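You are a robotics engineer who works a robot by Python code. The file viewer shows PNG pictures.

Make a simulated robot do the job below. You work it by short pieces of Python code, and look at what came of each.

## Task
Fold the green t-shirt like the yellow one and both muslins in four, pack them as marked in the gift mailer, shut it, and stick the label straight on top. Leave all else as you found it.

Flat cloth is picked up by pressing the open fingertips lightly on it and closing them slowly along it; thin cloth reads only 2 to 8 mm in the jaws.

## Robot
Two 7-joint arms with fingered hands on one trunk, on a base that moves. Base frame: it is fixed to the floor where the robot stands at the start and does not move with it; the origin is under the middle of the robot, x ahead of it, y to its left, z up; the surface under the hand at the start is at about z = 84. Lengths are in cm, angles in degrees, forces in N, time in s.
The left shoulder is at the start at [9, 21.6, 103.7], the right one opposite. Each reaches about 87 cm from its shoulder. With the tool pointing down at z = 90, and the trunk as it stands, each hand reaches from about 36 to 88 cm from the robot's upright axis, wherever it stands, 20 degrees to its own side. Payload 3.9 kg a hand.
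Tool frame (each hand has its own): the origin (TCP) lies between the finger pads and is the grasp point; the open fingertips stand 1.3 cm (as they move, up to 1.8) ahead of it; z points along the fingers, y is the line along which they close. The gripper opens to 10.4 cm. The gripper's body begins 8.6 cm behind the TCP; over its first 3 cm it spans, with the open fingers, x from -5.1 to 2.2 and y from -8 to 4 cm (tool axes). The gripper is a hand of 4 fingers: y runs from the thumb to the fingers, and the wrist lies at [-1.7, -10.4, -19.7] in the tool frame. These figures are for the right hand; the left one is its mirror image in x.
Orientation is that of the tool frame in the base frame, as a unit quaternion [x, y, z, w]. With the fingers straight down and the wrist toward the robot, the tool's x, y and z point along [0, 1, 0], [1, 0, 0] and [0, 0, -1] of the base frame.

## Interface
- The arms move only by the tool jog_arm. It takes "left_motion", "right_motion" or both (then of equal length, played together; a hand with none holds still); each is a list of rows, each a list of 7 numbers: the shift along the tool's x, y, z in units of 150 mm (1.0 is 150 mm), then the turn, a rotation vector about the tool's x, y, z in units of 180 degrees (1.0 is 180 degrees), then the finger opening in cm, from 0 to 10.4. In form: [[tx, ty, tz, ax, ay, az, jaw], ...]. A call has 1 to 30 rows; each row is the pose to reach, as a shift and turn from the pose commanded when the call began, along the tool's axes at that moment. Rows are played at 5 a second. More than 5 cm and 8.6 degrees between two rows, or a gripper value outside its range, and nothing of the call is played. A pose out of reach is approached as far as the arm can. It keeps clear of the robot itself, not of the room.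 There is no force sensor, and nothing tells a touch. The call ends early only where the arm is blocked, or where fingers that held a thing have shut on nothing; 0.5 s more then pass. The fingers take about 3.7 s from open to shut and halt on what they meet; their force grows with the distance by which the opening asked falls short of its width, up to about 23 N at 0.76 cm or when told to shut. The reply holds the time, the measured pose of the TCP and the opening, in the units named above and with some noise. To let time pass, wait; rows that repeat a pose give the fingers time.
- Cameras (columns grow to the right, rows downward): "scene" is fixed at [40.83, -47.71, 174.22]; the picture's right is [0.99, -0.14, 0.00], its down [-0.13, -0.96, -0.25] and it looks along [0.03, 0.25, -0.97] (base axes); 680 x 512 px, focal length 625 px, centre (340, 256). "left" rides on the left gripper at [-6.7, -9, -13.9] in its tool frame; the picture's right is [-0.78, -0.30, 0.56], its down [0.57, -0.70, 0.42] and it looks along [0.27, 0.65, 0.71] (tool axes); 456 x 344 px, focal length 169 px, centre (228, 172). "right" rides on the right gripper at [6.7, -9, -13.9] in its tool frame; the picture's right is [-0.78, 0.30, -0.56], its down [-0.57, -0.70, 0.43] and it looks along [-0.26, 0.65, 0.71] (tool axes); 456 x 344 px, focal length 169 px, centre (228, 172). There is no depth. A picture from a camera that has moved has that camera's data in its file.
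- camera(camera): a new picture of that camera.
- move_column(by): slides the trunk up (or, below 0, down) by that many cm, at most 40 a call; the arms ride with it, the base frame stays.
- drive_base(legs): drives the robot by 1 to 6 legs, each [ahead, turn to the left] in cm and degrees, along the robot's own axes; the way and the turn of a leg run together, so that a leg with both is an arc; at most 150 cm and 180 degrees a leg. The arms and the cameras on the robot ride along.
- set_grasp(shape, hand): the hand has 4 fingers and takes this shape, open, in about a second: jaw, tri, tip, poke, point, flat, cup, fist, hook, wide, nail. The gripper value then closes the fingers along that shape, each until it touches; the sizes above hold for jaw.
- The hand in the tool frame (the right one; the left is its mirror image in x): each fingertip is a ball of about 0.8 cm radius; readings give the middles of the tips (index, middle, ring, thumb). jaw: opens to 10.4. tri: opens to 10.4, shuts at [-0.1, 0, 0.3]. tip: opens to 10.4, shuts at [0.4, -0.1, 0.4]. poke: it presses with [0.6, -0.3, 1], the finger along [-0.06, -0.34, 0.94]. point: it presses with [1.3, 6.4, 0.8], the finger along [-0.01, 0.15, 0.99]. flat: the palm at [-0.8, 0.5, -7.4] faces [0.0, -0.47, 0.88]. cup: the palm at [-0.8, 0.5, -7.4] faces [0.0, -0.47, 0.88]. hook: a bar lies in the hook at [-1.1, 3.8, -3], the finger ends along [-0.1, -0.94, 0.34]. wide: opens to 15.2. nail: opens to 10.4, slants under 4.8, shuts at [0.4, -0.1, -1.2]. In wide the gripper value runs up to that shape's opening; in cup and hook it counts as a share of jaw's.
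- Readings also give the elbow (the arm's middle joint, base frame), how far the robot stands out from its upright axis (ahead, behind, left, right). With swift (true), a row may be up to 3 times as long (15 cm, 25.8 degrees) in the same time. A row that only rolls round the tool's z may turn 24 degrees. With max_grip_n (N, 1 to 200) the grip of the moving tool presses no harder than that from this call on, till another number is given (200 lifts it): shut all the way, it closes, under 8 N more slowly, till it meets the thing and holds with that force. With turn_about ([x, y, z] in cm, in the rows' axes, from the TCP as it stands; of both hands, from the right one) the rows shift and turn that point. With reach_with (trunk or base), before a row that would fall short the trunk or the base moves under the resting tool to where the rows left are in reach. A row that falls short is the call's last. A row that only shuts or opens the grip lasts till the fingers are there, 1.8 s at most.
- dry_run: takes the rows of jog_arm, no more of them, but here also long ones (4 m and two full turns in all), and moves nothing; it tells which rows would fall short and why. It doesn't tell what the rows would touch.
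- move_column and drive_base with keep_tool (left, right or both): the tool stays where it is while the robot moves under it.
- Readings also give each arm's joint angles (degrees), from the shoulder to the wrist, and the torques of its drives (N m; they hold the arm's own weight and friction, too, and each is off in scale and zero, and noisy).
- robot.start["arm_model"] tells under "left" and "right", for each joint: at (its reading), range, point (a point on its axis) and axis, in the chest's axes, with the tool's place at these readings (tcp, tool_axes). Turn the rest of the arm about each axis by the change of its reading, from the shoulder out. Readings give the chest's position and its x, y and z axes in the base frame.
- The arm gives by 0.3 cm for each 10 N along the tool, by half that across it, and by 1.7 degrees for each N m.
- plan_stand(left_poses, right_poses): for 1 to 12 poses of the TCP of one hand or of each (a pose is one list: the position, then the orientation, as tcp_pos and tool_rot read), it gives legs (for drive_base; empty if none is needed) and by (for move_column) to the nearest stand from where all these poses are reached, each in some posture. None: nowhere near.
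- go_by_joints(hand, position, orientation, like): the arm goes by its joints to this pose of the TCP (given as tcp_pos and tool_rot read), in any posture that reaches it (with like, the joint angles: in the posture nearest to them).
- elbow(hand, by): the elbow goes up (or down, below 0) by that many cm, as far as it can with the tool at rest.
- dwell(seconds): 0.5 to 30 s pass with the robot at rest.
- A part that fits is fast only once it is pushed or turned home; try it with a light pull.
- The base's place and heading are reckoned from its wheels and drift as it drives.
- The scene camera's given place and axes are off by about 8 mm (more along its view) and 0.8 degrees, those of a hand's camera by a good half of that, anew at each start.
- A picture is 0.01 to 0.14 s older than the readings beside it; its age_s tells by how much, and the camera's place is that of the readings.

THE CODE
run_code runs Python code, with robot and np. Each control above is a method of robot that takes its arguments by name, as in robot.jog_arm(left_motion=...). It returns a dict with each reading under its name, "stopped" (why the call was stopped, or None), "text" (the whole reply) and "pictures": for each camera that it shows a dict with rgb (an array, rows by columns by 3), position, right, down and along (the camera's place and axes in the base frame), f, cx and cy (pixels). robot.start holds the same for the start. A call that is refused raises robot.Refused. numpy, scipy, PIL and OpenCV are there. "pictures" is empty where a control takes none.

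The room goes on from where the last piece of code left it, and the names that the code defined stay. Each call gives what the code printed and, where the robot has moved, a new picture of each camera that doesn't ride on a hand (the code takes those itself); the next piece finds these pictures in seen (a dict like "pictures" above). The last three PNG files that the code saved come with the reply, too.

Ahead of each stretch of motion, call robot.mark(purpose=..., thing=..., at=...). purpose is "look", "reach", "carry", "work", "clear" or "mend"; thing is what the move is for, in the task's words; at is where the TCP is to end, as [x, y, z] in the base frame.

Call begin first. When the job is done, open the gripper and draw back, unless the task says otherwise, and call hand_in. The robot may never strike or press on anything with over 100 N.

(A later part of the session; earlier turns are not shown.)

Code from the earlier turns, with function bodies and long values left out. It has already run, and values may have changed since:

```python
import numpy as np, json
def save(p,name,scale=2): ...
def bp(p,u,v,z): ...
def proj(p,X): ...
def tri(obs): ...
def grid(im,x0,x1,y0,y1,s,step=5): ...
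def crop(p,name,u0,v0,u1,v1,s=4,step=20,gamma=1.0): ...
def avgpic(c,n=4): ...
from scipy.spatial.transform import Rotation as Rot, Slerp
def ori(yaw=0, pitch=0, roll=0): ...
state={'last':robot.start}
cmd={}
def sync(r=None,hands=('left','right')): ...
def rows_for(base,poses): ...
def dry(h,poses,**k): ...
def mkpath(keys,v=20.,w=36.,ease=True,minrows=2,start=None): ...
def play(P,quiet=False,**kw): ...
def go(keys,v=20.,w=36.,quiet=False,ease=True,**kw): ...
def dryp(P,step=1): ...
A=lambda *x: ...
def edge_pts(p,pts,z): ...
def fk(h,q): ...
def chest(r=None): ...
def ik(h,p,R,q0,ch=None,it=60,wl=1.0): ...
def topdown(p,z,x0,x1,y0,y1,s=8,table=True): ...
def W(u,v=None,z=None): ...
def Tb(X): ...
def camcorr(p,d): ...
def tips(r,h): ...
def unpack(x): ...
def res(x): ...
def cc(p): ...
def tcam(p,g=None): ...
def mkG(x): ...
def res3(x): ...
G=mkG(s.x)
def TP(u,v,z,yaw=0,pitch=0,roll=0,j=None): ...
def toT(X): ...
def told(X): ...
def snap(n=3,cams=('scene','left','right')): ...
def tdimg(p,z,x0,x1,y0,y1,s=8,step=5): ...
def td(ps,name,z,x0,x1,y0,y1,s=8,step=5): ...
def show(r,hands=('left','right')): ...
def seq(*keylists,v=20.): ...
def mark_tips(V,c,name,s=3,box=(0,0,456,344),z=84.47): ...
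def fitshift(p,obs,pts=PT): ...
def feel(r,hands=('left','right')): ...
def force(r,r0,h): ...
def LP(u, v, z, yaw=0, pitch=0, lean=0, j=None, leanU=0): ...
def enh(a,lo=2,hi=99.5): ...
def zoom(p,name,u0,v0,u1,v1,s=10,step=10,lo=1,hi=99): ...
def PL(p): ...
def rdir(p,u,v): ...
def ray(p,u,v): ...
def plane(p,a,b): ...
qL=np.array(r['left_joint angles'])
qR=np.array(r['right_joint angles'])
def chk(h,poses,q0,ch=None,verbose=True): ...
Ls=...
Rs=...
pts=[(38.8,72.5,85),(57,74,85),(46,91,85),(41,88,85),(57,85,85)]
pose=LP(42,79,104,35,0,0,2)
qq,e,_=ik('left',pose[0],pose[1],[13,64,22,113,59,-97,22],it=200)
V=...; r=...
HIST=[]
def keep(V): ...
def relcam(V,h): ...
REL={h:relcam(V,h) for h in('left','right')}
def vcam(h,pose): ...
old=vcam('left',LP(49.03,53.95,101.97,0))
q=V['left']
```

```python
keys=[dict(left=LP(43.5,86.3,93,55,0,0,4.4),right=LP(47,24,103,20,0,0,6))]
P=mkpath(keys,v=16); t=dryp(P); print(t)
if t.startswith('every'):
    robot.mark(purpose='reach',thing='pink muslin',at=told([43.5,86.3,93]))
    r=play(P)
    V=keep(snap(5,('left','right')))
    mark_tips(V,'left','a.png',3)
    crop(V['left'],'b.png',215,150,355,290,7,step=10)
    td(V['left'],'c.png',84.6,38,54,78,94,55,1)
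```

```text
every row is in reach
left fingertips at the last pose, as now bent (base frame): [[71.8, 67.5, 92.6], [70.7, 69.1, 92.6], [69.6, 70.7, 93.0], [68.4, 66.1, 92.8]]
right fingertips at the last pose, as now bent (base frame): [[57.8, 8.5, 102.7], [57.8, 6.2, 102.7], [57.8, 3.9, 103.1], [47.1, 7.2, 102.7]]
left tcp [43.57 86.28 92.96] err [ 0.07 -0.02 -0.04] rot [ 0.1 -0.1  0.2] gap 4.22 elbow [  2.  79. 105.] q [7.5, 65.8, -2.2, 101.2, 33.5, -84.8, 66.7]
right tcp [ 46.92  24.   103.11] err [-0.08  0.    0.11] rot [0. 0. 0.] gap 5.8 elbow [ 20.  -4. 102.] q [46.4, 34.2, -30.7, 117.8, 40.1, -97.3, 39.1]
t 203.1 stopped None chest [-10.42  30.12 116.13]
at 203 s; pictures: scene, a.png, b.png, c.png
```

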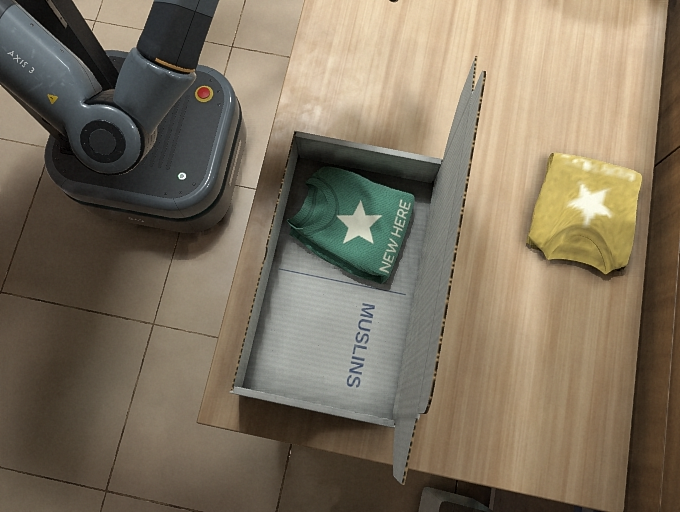

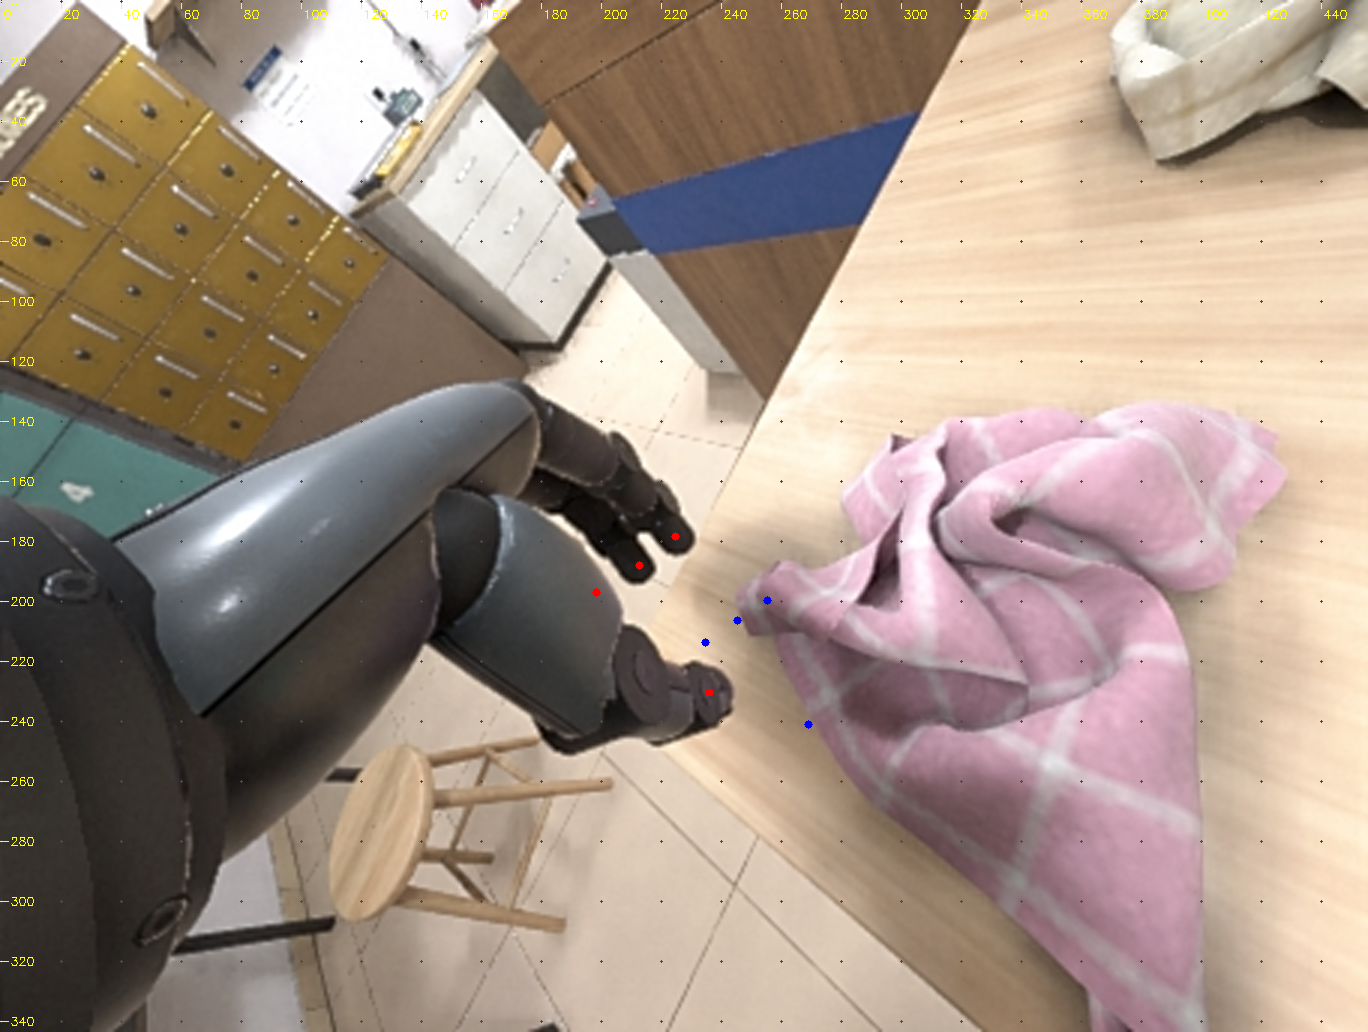

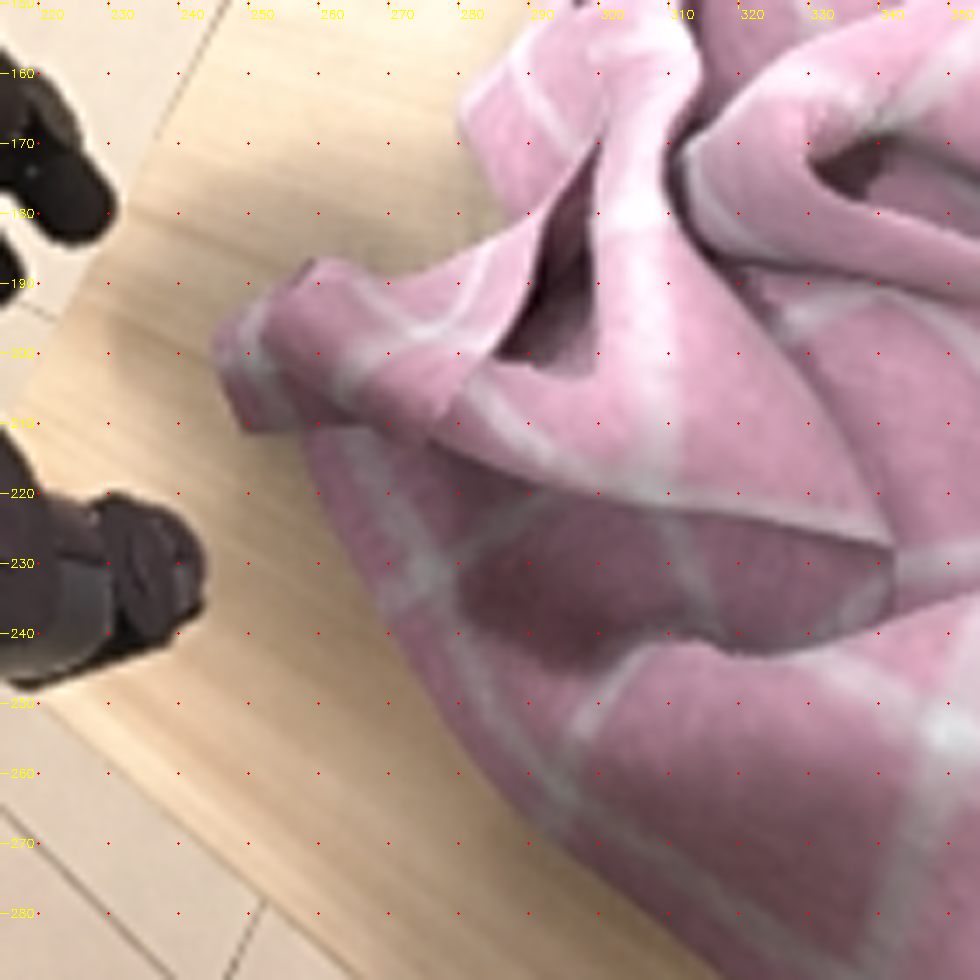

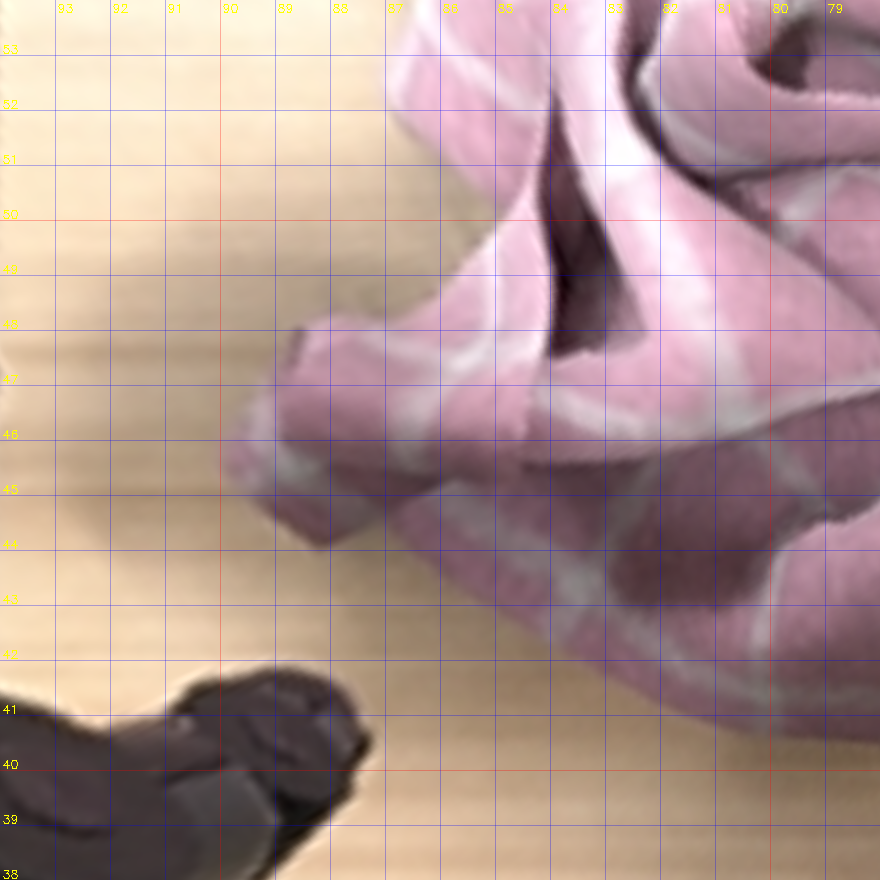

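```python
V=keep(snap(10,('left',)))
zoom(V['left'],'a.png',238,135,322,230,12,step=10)
zoom(HIST[0]['left'],'b.png',234,160,284,225,17,step=10)
zoom(V['left'],'c.png',330,280,420,344,11,step=10)
```

```text
at 203 s; pictures: a.png, b.png, c.png
```

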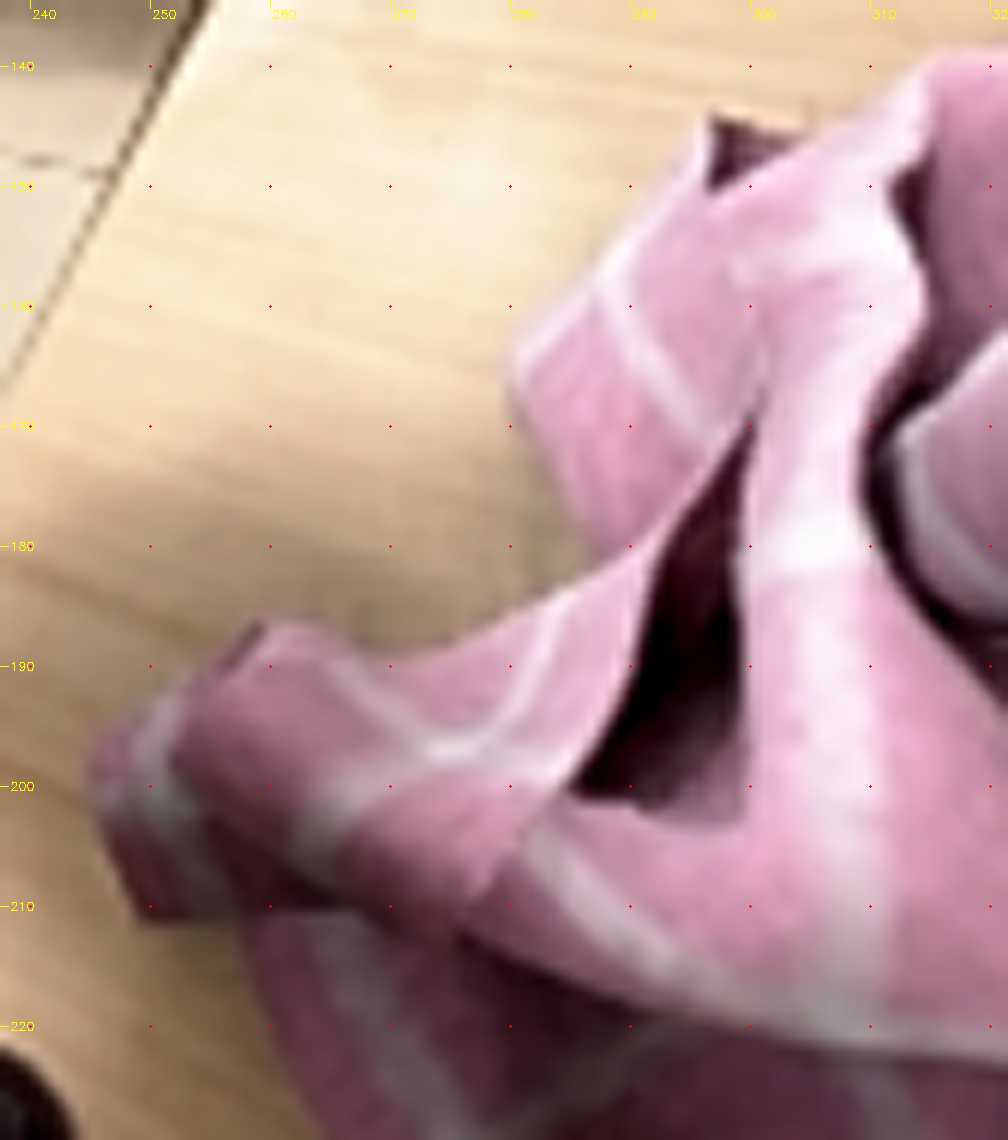

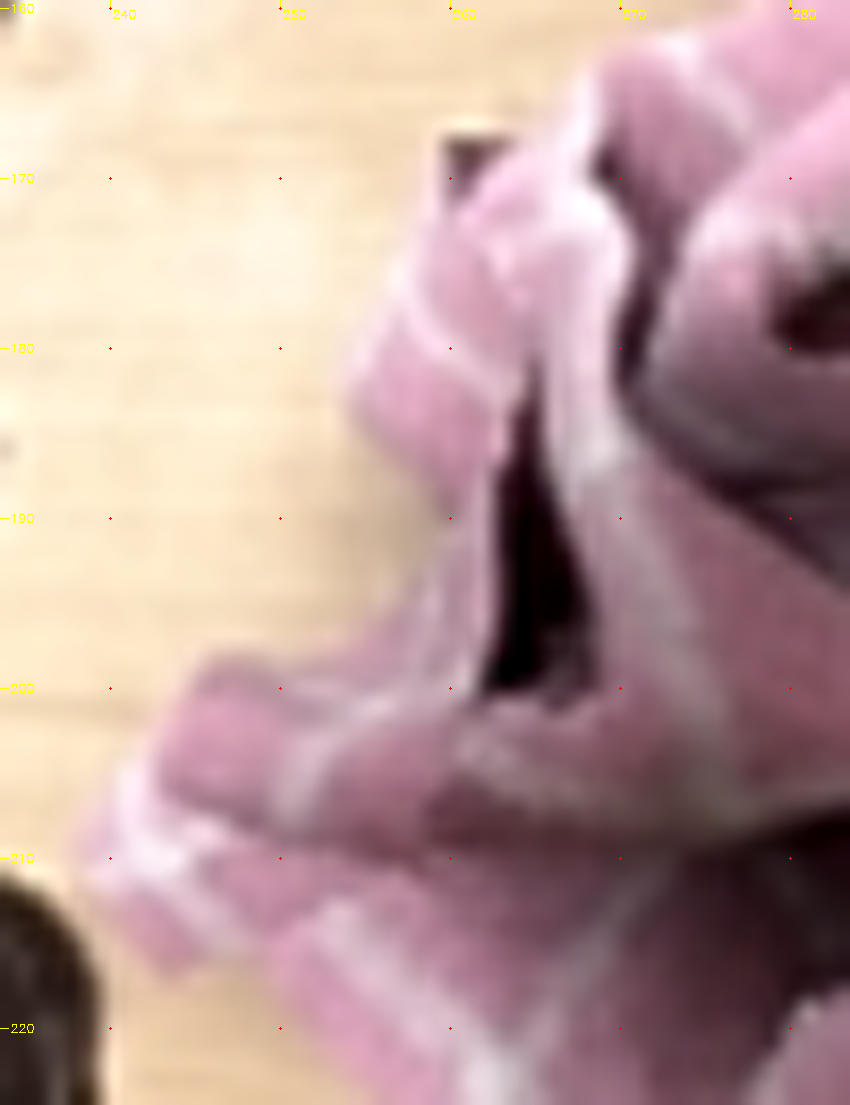

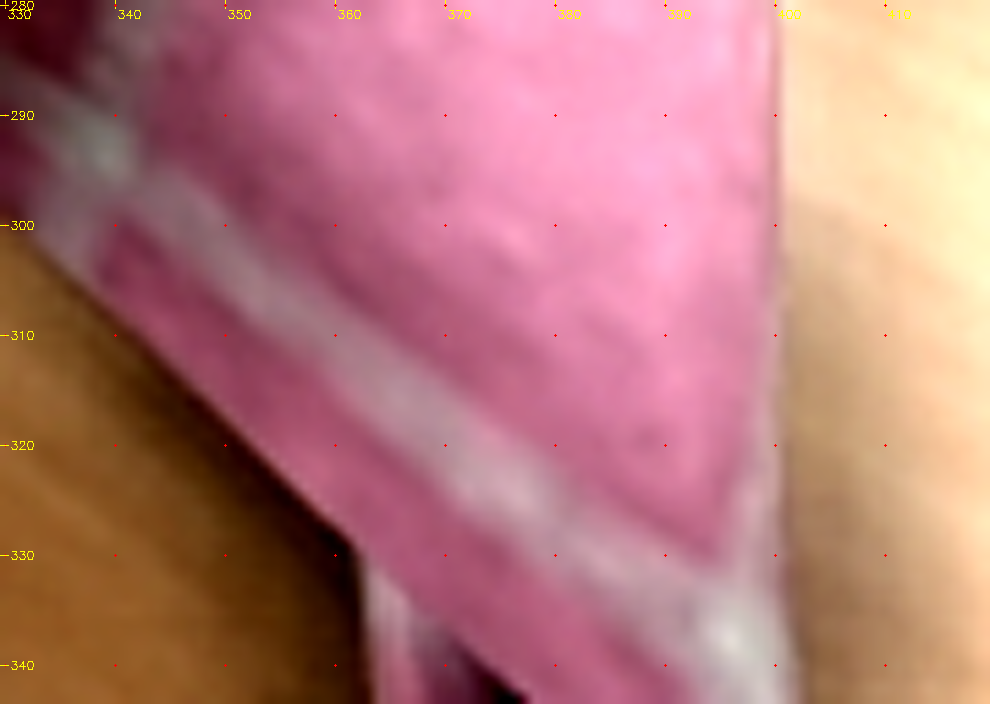

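```python
a=HIST[0]['left']; b=V['left']
for nm,x,y,o in [('tip',(238.3,209),(244.8,199),None),('cross',(243,210.2),(250.7,201),None),('pleat',(244,217),(249.5,211.5),None),('tubeend',(246.5,198.5),(260,186.5),None),('x',(256,201.5),(275,197.3),None),('edge',(249.5,215.5),(258,211.5),None),('x2',(263.5,224),(275.5,234),None),('x3',(278.5,235.5),(295.5,264),None),('x4',(302,241.5),(339.5,294),None),('x5',(329.5,247.5),(397,337.5),None),('C4',(260,168),(297,144.7),None)]:
    print(nm,tri([(a,*x),(b,*y)]))
print(a['position'],b['position'])
```

```text
tip (array([45.28, 88.48, 86.94]), [array([0.3, 0.1]), array([-0.3, -0.2])])
cross (array([45.48, 88.41, 85.27]), [array([-0.2, -0.1]), array([0.3, 0.2])])
pleat (array([44.05, 87.97, 85.05]), [array([-0.1, -0. ]), array([0.2, 0.1])])
tubeend (array([47.63, 86.84, 87.26]), [array([-0.3, -0.1]), array([0.4, 0.2])])
x (array([46.96, 84.17, 87.65]), [array([ 0.2, -0.1]), array([-0.3, -0. ])])
edge (array([44.63, 87.11, 84.33]), [array([-0.2, -0. ]), array([0.4, 0.1])])
x2 (array([43.11, 83.22, 85.05]), [array([-0.2,  0. ]), array([0.3, 0. ])])
x3 (array([41.38, 79.83, 85.36]), [array([-0.1,  0. ]), array([ 0.1, -0. ])])
x4 (array([41.15, 75.7 , 85.15]), [array([ 0.5, -0.4]), array([-1.3,  0.2])])
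x5 (array([40.89, 71.71, 85.41]), [array([ 0. , -0.1]), array([-0.1,  0. ])])
C4 (array([55.57, 85.54, 85.6 ]), [array([0.1, 0.1]), array([-0.1, -0.3])])
[ 38.57  68.13 117.76] [ 43.96  74.92 106.76]
at 203 s; pictures: none, as the robot has not moved
```

```python
keys=[dict(left=LP(45.5,88.7,89.3,8,0,0,5.5))]
P=mkpath(keys,v=12,w=38); t=dryp(P); print(t)
if t.startswith('every'):
    robot.mark(purpose='reach',thing='pink muslin',at=told([45.5,88.6,85.8]))
    r=play(P)
    V=keep(snap(6,('left',)))
    mark_tips(V,'left','a.png',7,(200,150,340,280))
```

```text
every row is in reach
left fingertips at the last pose, as now bent (base frame): [[75.3, 67.3, 88.9], [75.6, 69.3, 88.9], [76.1, 71.3, 89.2], [69.6, 69.4, 89.0]]
left tcp [45.54 88.68 89.29] err [ 0.04 -0.02 -0.01] rot [ 0.1  0.2 -0. ] gap 5.42 elbow [  1.  79. 106.] q [5.4, 69.1, 1.1, 88.2, 63.7, -59.0, 8.4]
t 205.2 stopped None chest [-10.42  30.15 116.07]
at 205 s; pictures: scene, a.png
```

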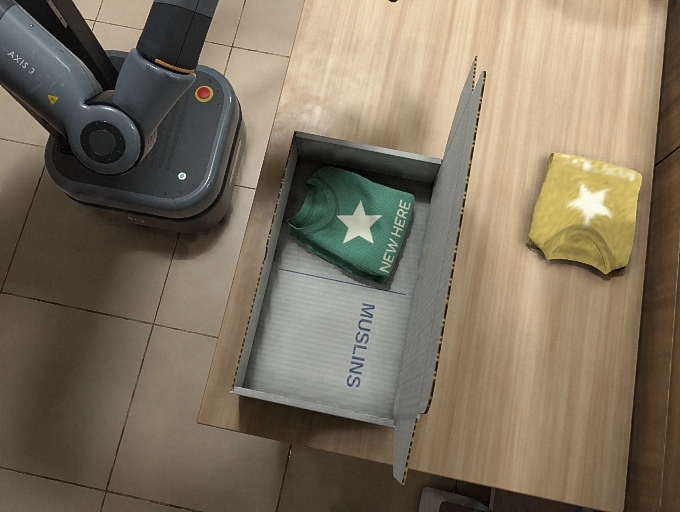

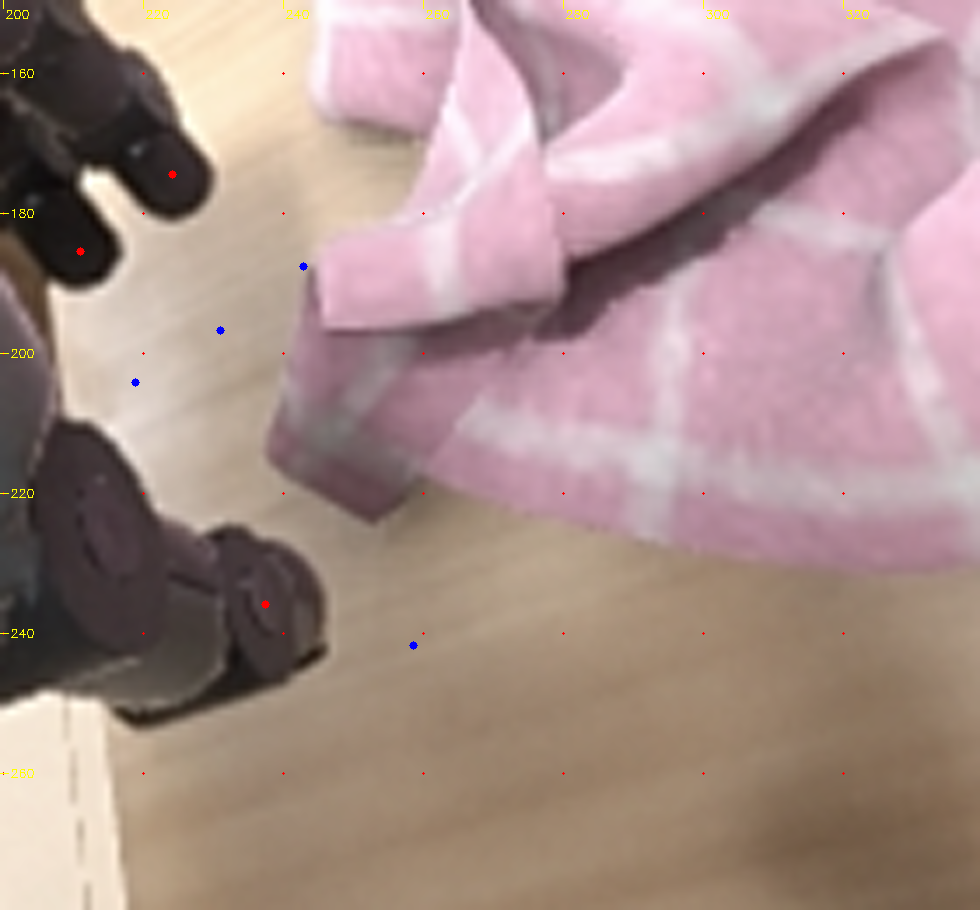

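```python
c=V['left']
for nm,x,y,o in [('fold',(238.3,209),(244.8,199),(237.8,214)),('cross',(243,210.2),(250.7,201),(246.5,212.5)),('corner',(244,217),(249.5,211.5),(253,224.2)),('x2',(263.5,224),(275.5,234),(293.5,216.5)),('x',(256,201.5),(275,197.3),(263,180)),('tubeend',(246.5,198.5),(260,186.5),(245,184))]:
    print(nm,tri([(a,*x),(b,*y),(c,*o)]))
td(c,'a.png',85,40,52,80,93,70,1)
```

```text
fold (array([45.41, 89.17, 85.93]), [array([0.1, 0.4]), array([-0.1, -0.6]), array([ 0.1, -0.3])])
cross (array([45.48, 88.44, 85.18]), [array([-0.1,  0. ]), array([0.4, 0.3]), array([-0.5, -0.1])])
corner (array([44.08, 88.25, 84.57]), [array([-0.1,  0.2]), array([ 0.3, -0. ]), array([-0.2, -0.2])])
x2 (array([43.16, 83.52, 84.46]), [array([-0.3,  0.2]), array([ 0.1, -0.7]), array([0.9, 0.1])])
x (array([47.08, 84.43, 87.26]), [array([-0.1, -0.1]), array([-0.6, -0.6]), array([1.1, 0.2])])
tubeend (array([47.51, 86.55, 87.71]), [array([-0.2, -0.2]), array([0.4, 0.4]), array([-0.2,  0. ])])
at 205 s; pictures: a.png
```

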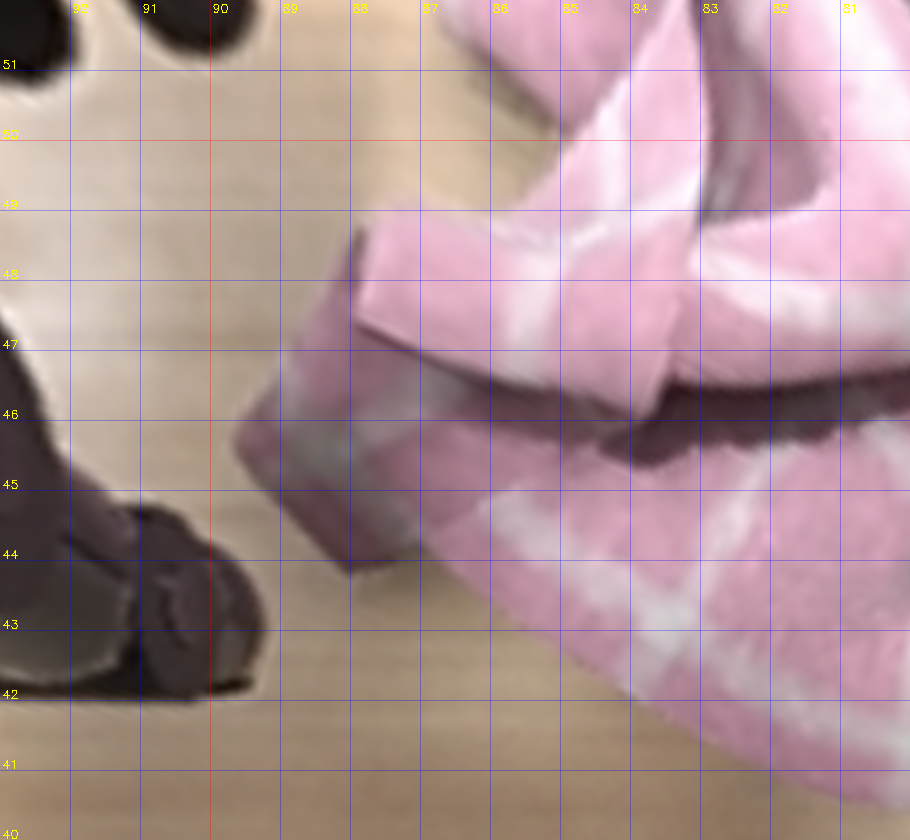

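```python
robot.mark(purpose='reach',thing='pink muslin',at=told([45.0,88.7,85.55]))
r0=state['last']
keys=[dict(left=LP(45.3,88.7,85.7,8,1,0,5.0),v=7),dict(left=LP(45.1,88.7,85.55,8,1,0,2.5),t=1.0),dict(left=LP(44.9,88.7,85.6,8,1,0,0),t=1.1),dict(left=LP(44.9,88.7,85.6,8,1,0,0),t=0.3)]
r=go(keys,quiet=True); feel(r,('left',))
robot.mark(purpose='carry',thing='pink muslin',at=told([45,87,92]))
r=go([dict(left=LP(45.0,87,92,8,1,0,0),v=9)]); feel(r,('left',))
V=keep(snap(4,('left','right')))
mark_tips(V,'left','a.png',5,(180,130,400,320))
```

```text
left z 85.58 err -0.02 rot [ 0.3 -0.  -0.1] gap 0.15 [[-0.72, 0.57, 0.17], [1.13, 0.95, 0.29], [3.03, 0.55, 0.02], [0.21, 0.29, -0.18]] [9.33, 10.21, 6.12, 5.28, -0.91, 0.91, -0.04]
left tcp [45.02 86.98 91.98] err [ 0.02 -0.02 -0.02] rot [ 0.3 -0.  -0. ] gap 0.15 elbow [ -0.  80. 107.] q [2.2, 71.2, 4.3, 94.2, 63.9, -60.5, 12.5]
t 212.1 stopped None chest [-10.44  30.16 116.11]
left z 91.98 err -0.02 rot [ 0.3 -0.  -0. ] gap 0.15 [[-0.72, 0.62, 0.47], [1.03, 0.94, 0.35], [3.02, 0.35, 0.03], [0.2, -0.14, -0.17]] [8.6, 10.39, 6.68, 3.54, -0.99, 0.89, -0.03]
at 212 s; pictures: scene, a.png
```

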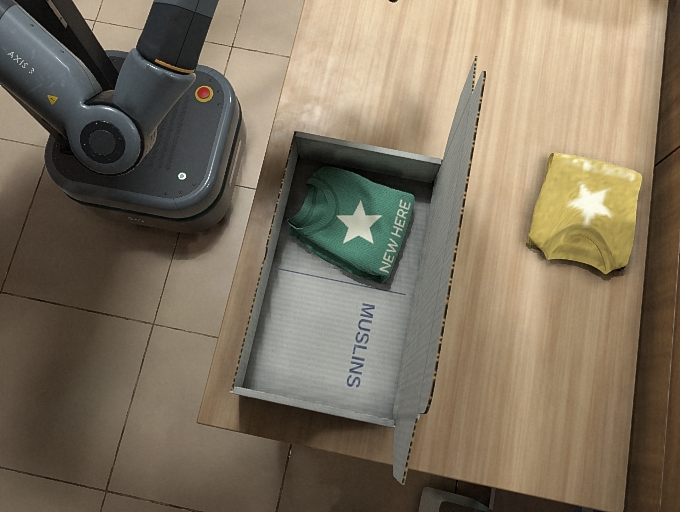

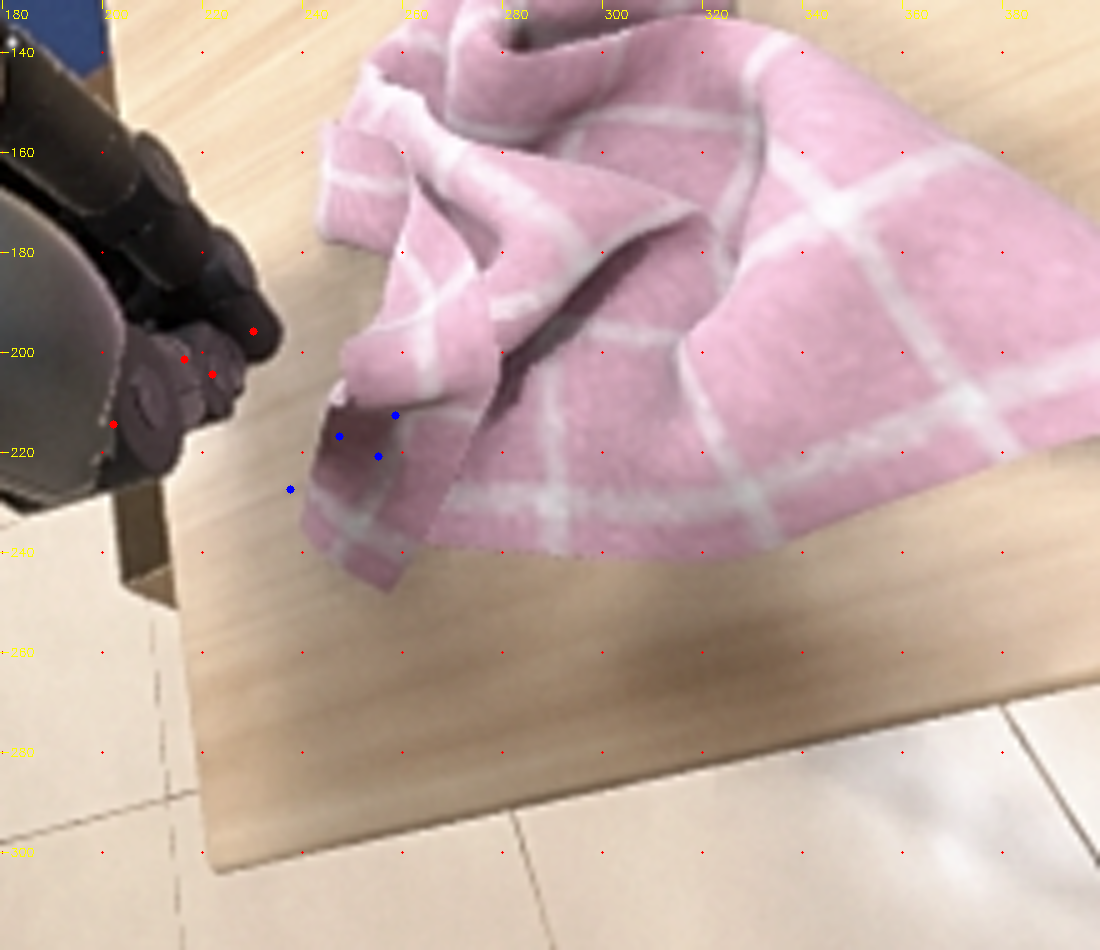

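```python
c2=V['left']
td(c2,'a.png',84.8,38,52,80,93,70,1)
zoom(c2,'b.png',228,160,310,260,11)
print(bp(c2,257,248,84.6),bp(c2,240,235,85.3),bp(c2,252,235,85))
print(tri([(a,263.5,224),(b,275.5,234),(c,293.5,216.5),(c2,291,229.5)]))
print(tri([(a,278.5,235.5),(b,295.5,264),(c2,329.5,228)]))
print(tri([(a,302,241.5),(b,339.5,294),(c2,372.5,210)]))
```

```text
[41.62 87.93 84.6 ] [43.65 89.51 85.3 ] [43.19 87.97 85.  ]
(array([43.02, 83.54, 84.07]), [array([0.3, 1.2]), array([0.5, 0.6]), array([2.2, 2.2]), array([-4.1, -3.9])])
(array([41.24, 79.61, 85.61]), [array([0.6, 0.8]), array([1. , 2.5]), array([-4.5, -2. ])])
(array([41.16, 75.52, 85.97]), [array([ 0.5, -0.8]), array([0.2, 2.6]), array([-1.9,  0.3])])
at 212 s; pictures: a.png, b.png
```

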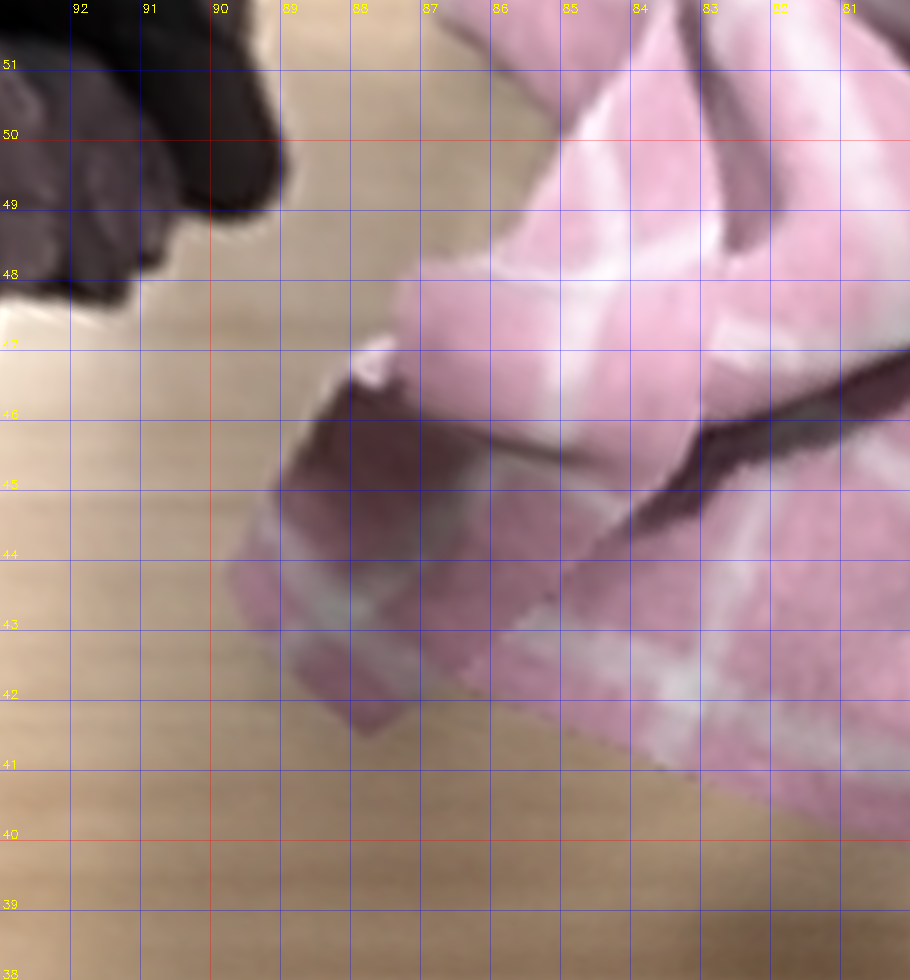

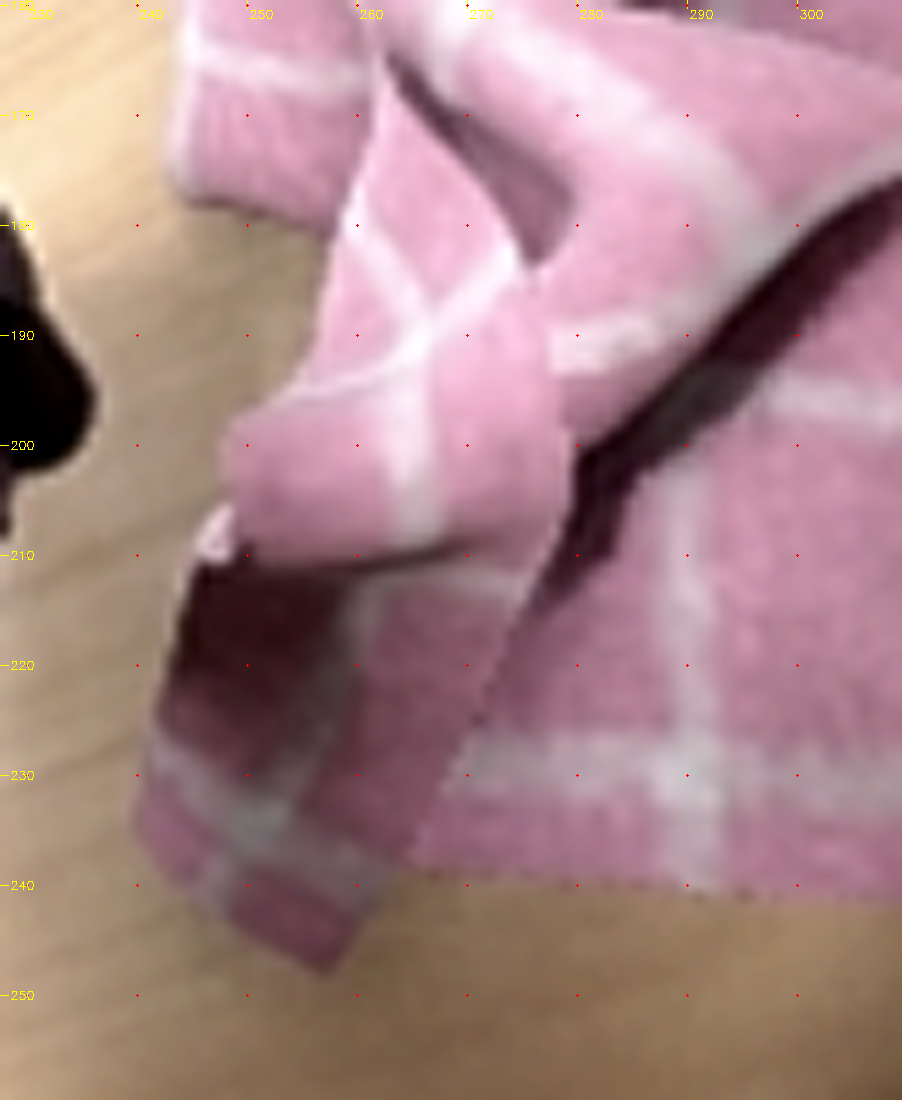

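```python
robot.mark(purpose='mend',thing='pink muslin',at=told([45.3,86.9,85.3]))
keys=[dict(left=LP(45.3,86.9,89.5,-8,2,0,5.2),t=1.8),dict(left=LP(45.4,86.9,85.3,-8,2,0,5.4),v=7)]
r=go(keys,quiet=True); feel(r,('left',))
keys=[dict(left=LP(45.0,86.9,85.25,-8,2,0,2.6),t=1.1),dict(left=LP(44.6,86.9,85.25,-8,2,0,0),t=1.1),dict(left=LP(44.6,86.9,85.25,-8,2,0,0),t=0.3)]
r=go(keys,quiet=True,ease=False); feel(r,('left',))
V=keep(snap(2,('left',)))
mark_tips(V,'left','a.png',5,(180,130,400,320))
```

```text
left z 85.43 err 0.13 rot [ 0.1  0.1 -0.3] gap 5.27 [[-1.0, 3.44, 0.41], [1.09, 3.51, 0.37], [3.24, 3.4, 0.02], [0.04, -3.49, 0.29]] [8.22, 10.66, 5.74, 4.41, -0.52, 0.43, -0.08]
left z 85.27 err 0.02 rot [ 0.1  0.1 -0.3] gap 0.53 [[-0.89, 0.92, 0.41], [1.13, 0.93, 0.32], [3.02, 0.62, 0.13], [-0.05, -0.23, 0.01]] [8.74, 10.32, 5.95, 4.68, -0.7, 0.79, -0.02]
at 220 s; pictures: scene, a.png
```

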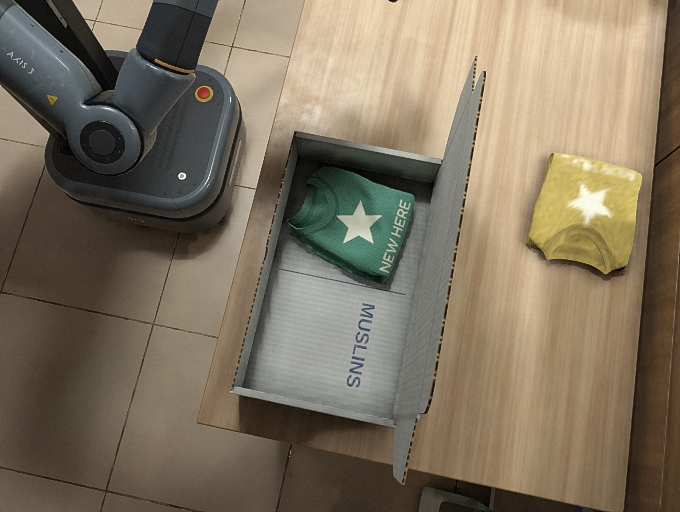

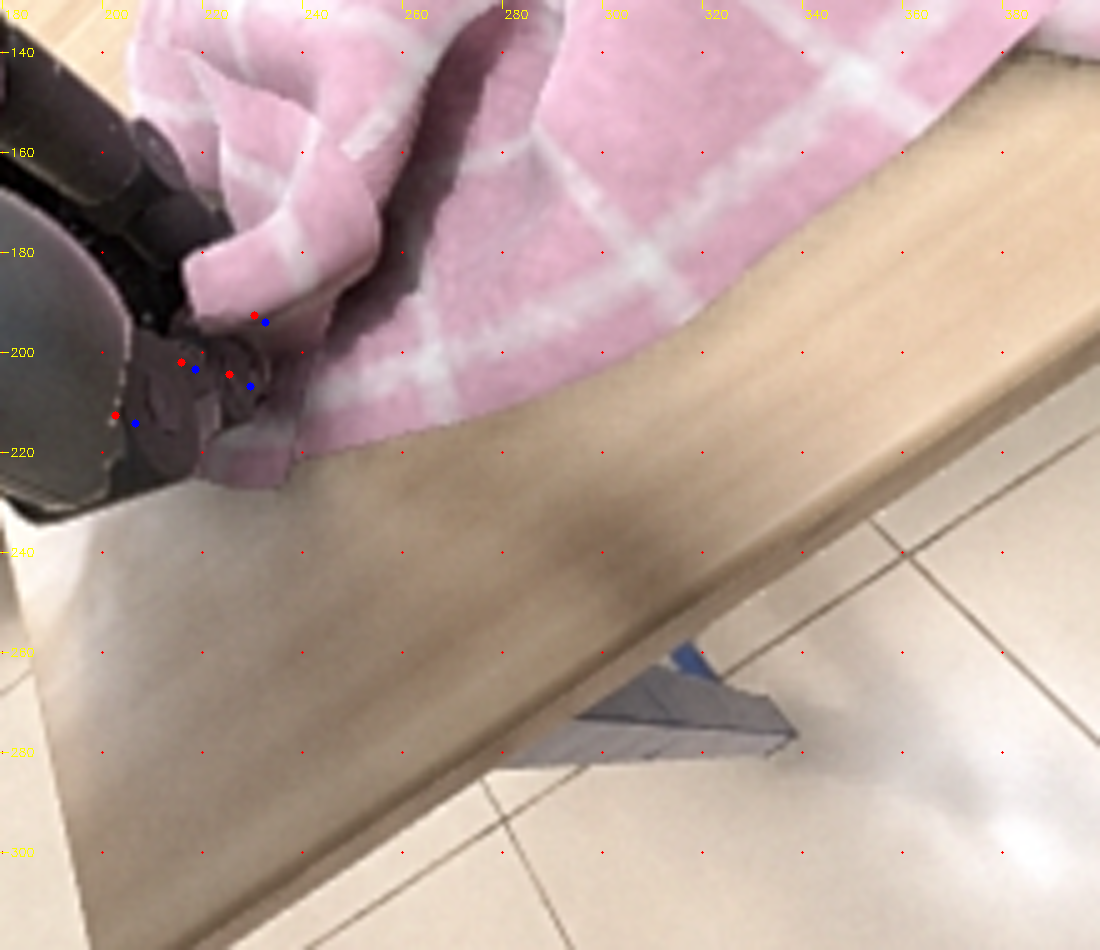

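```python
def HP(u,v,z,yaw=0,pitch=0,roll=0,j=None): return TP(u,v,z,yaw,pitch,roll,j)   # roll>0: fingers swing to the hand's left
for pose in [HP(47,30,101,0,0,55),HP(47,32,101,20,0,55),HP(47,32,101,20,10,65),HP(46,32,103,25,0,70)]:
    cc=vcam('right',pose); print(cc['position'].round(0),[proj(cc,(49,54,z)).round(0).tolist() for z in (88,100,112,124)])
    chk('right',[pose],state['last']['right_joint angles'])
keys=[dict(left=LP(46,84,97,-8,4,0,0),right=HP(47,26,102.5,20,0,15,6),v=14),dict(left=LP(48,72,115,-5,14,0,0),right=HP(47,29,102,20,0,40,6)),dict(left=LP(49,56,125,0,22,0,0),right=HP(47,31,101,20,0,58,6))]
P=mkpath(keys,v=18); t=dryp(P); print(t)
```

```text
[ 38.  23. 115.] [[154.0, 224.0], [115.0, 189.0], [49.0, 131.0], [-83.0, 14.0]]
right [ 47.  30. 101.] e 0.01 [ 19.   3. -11. 120.  32. -77.  51.] elbow [ 9.  8. 90.]
[ 41.  22. 115.] [[184.0, 198.0], [155.0, 160.0], [109.0, 101.0], [24.0, -8.0]]
right [ 47.  32. 101.] e 0.00 [ 28.   5.  -6. 108.  54. -83.  35.] elbow [14.  7. 92.]
[ 40.  19. 112.] [[198.0, 218.0], [170.0, 179.0], [134.0, 127.0], [84.0, 54.0]]
right [ 47.  32. 101.] e 0.00 [ 23.   1.  -1. 108.  62. -76.  24.] elbow [11.  9. 91.]
[ 42.  18. 115.] [[218.0, 206.0], [188.0, 175.0], [146.0, 132.0], [86.0, 70.0]]
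right [ 46.  32. 103.] e 0.00 [ 28.   2.   1. 105.  67. -84.  34.] elbow [13.  8. 92.]
every row is in reach
left fingertips at the last pose, as now bent (base frame): [[65.8, 35.6, 125.0], [66.4, 37.4, 125.1], [66.6, 39.4, 125.1], [64.9, 36.7, 124.9]]
right fingertips at the last pose, as now bent (base frame): [[58.6, 14.8, 101.7], [58.6, 13.6, 99.9], [58.6, 12.1, 98.3], [50.9, 14.0, 100.9]]
at 220 s; pictures: scene
```

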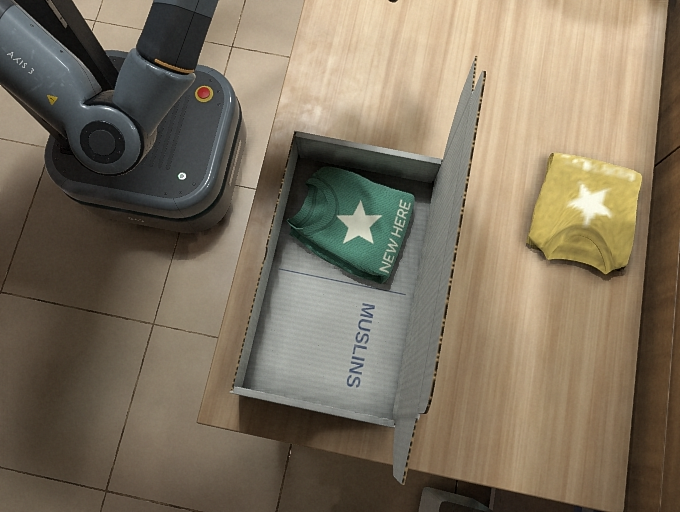

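```python
keys=[dict(left=LP(46,84,97,-8,4,0,0),right=HP(47,26,102.5,20,2,17,6),v=14),dict(left=LP(48,72,115,-5,14,0,0),right=HP(47,29,102,20,6,44,6)),dict(left=LP(49,56,125,0,22,0,0),right=HP(47,31,101,20,8,63,6))]
robot.mark(purpose='carry',thing='pink muslin',at=told([49,56,125]))
r=go(keys,v=18)
V=keep(snap(4,('left','right')))
mark_tips(V,'left','a.png',3)
mark_tips(V,'right','b.png',3)
```

```text
left tcp [ 49.    56.04 125.04] err [-0.    0.04  0.04] rot [-0.2 -0.4  0. ] gap 0.36 elbow [ 12.  78. 118.] q [55.3, 78.2, -18.6, 121.3, 60.5, -81.1, 50.1]
right tcp [ 46.89  31.01 101.11] err [-0.11  0.01  0.11] rot [ 0.   0.1 -0.1] gap 6.1 elbow [12.  2. 92.] q [23.5, 15.3, -8.5, 109.5, 69.6, -67.4, 30.7]
t 224.4 stopped None chest [-10.44  30.17 116.09]
at 226 s; pictures: scene, a.png, b.png
```

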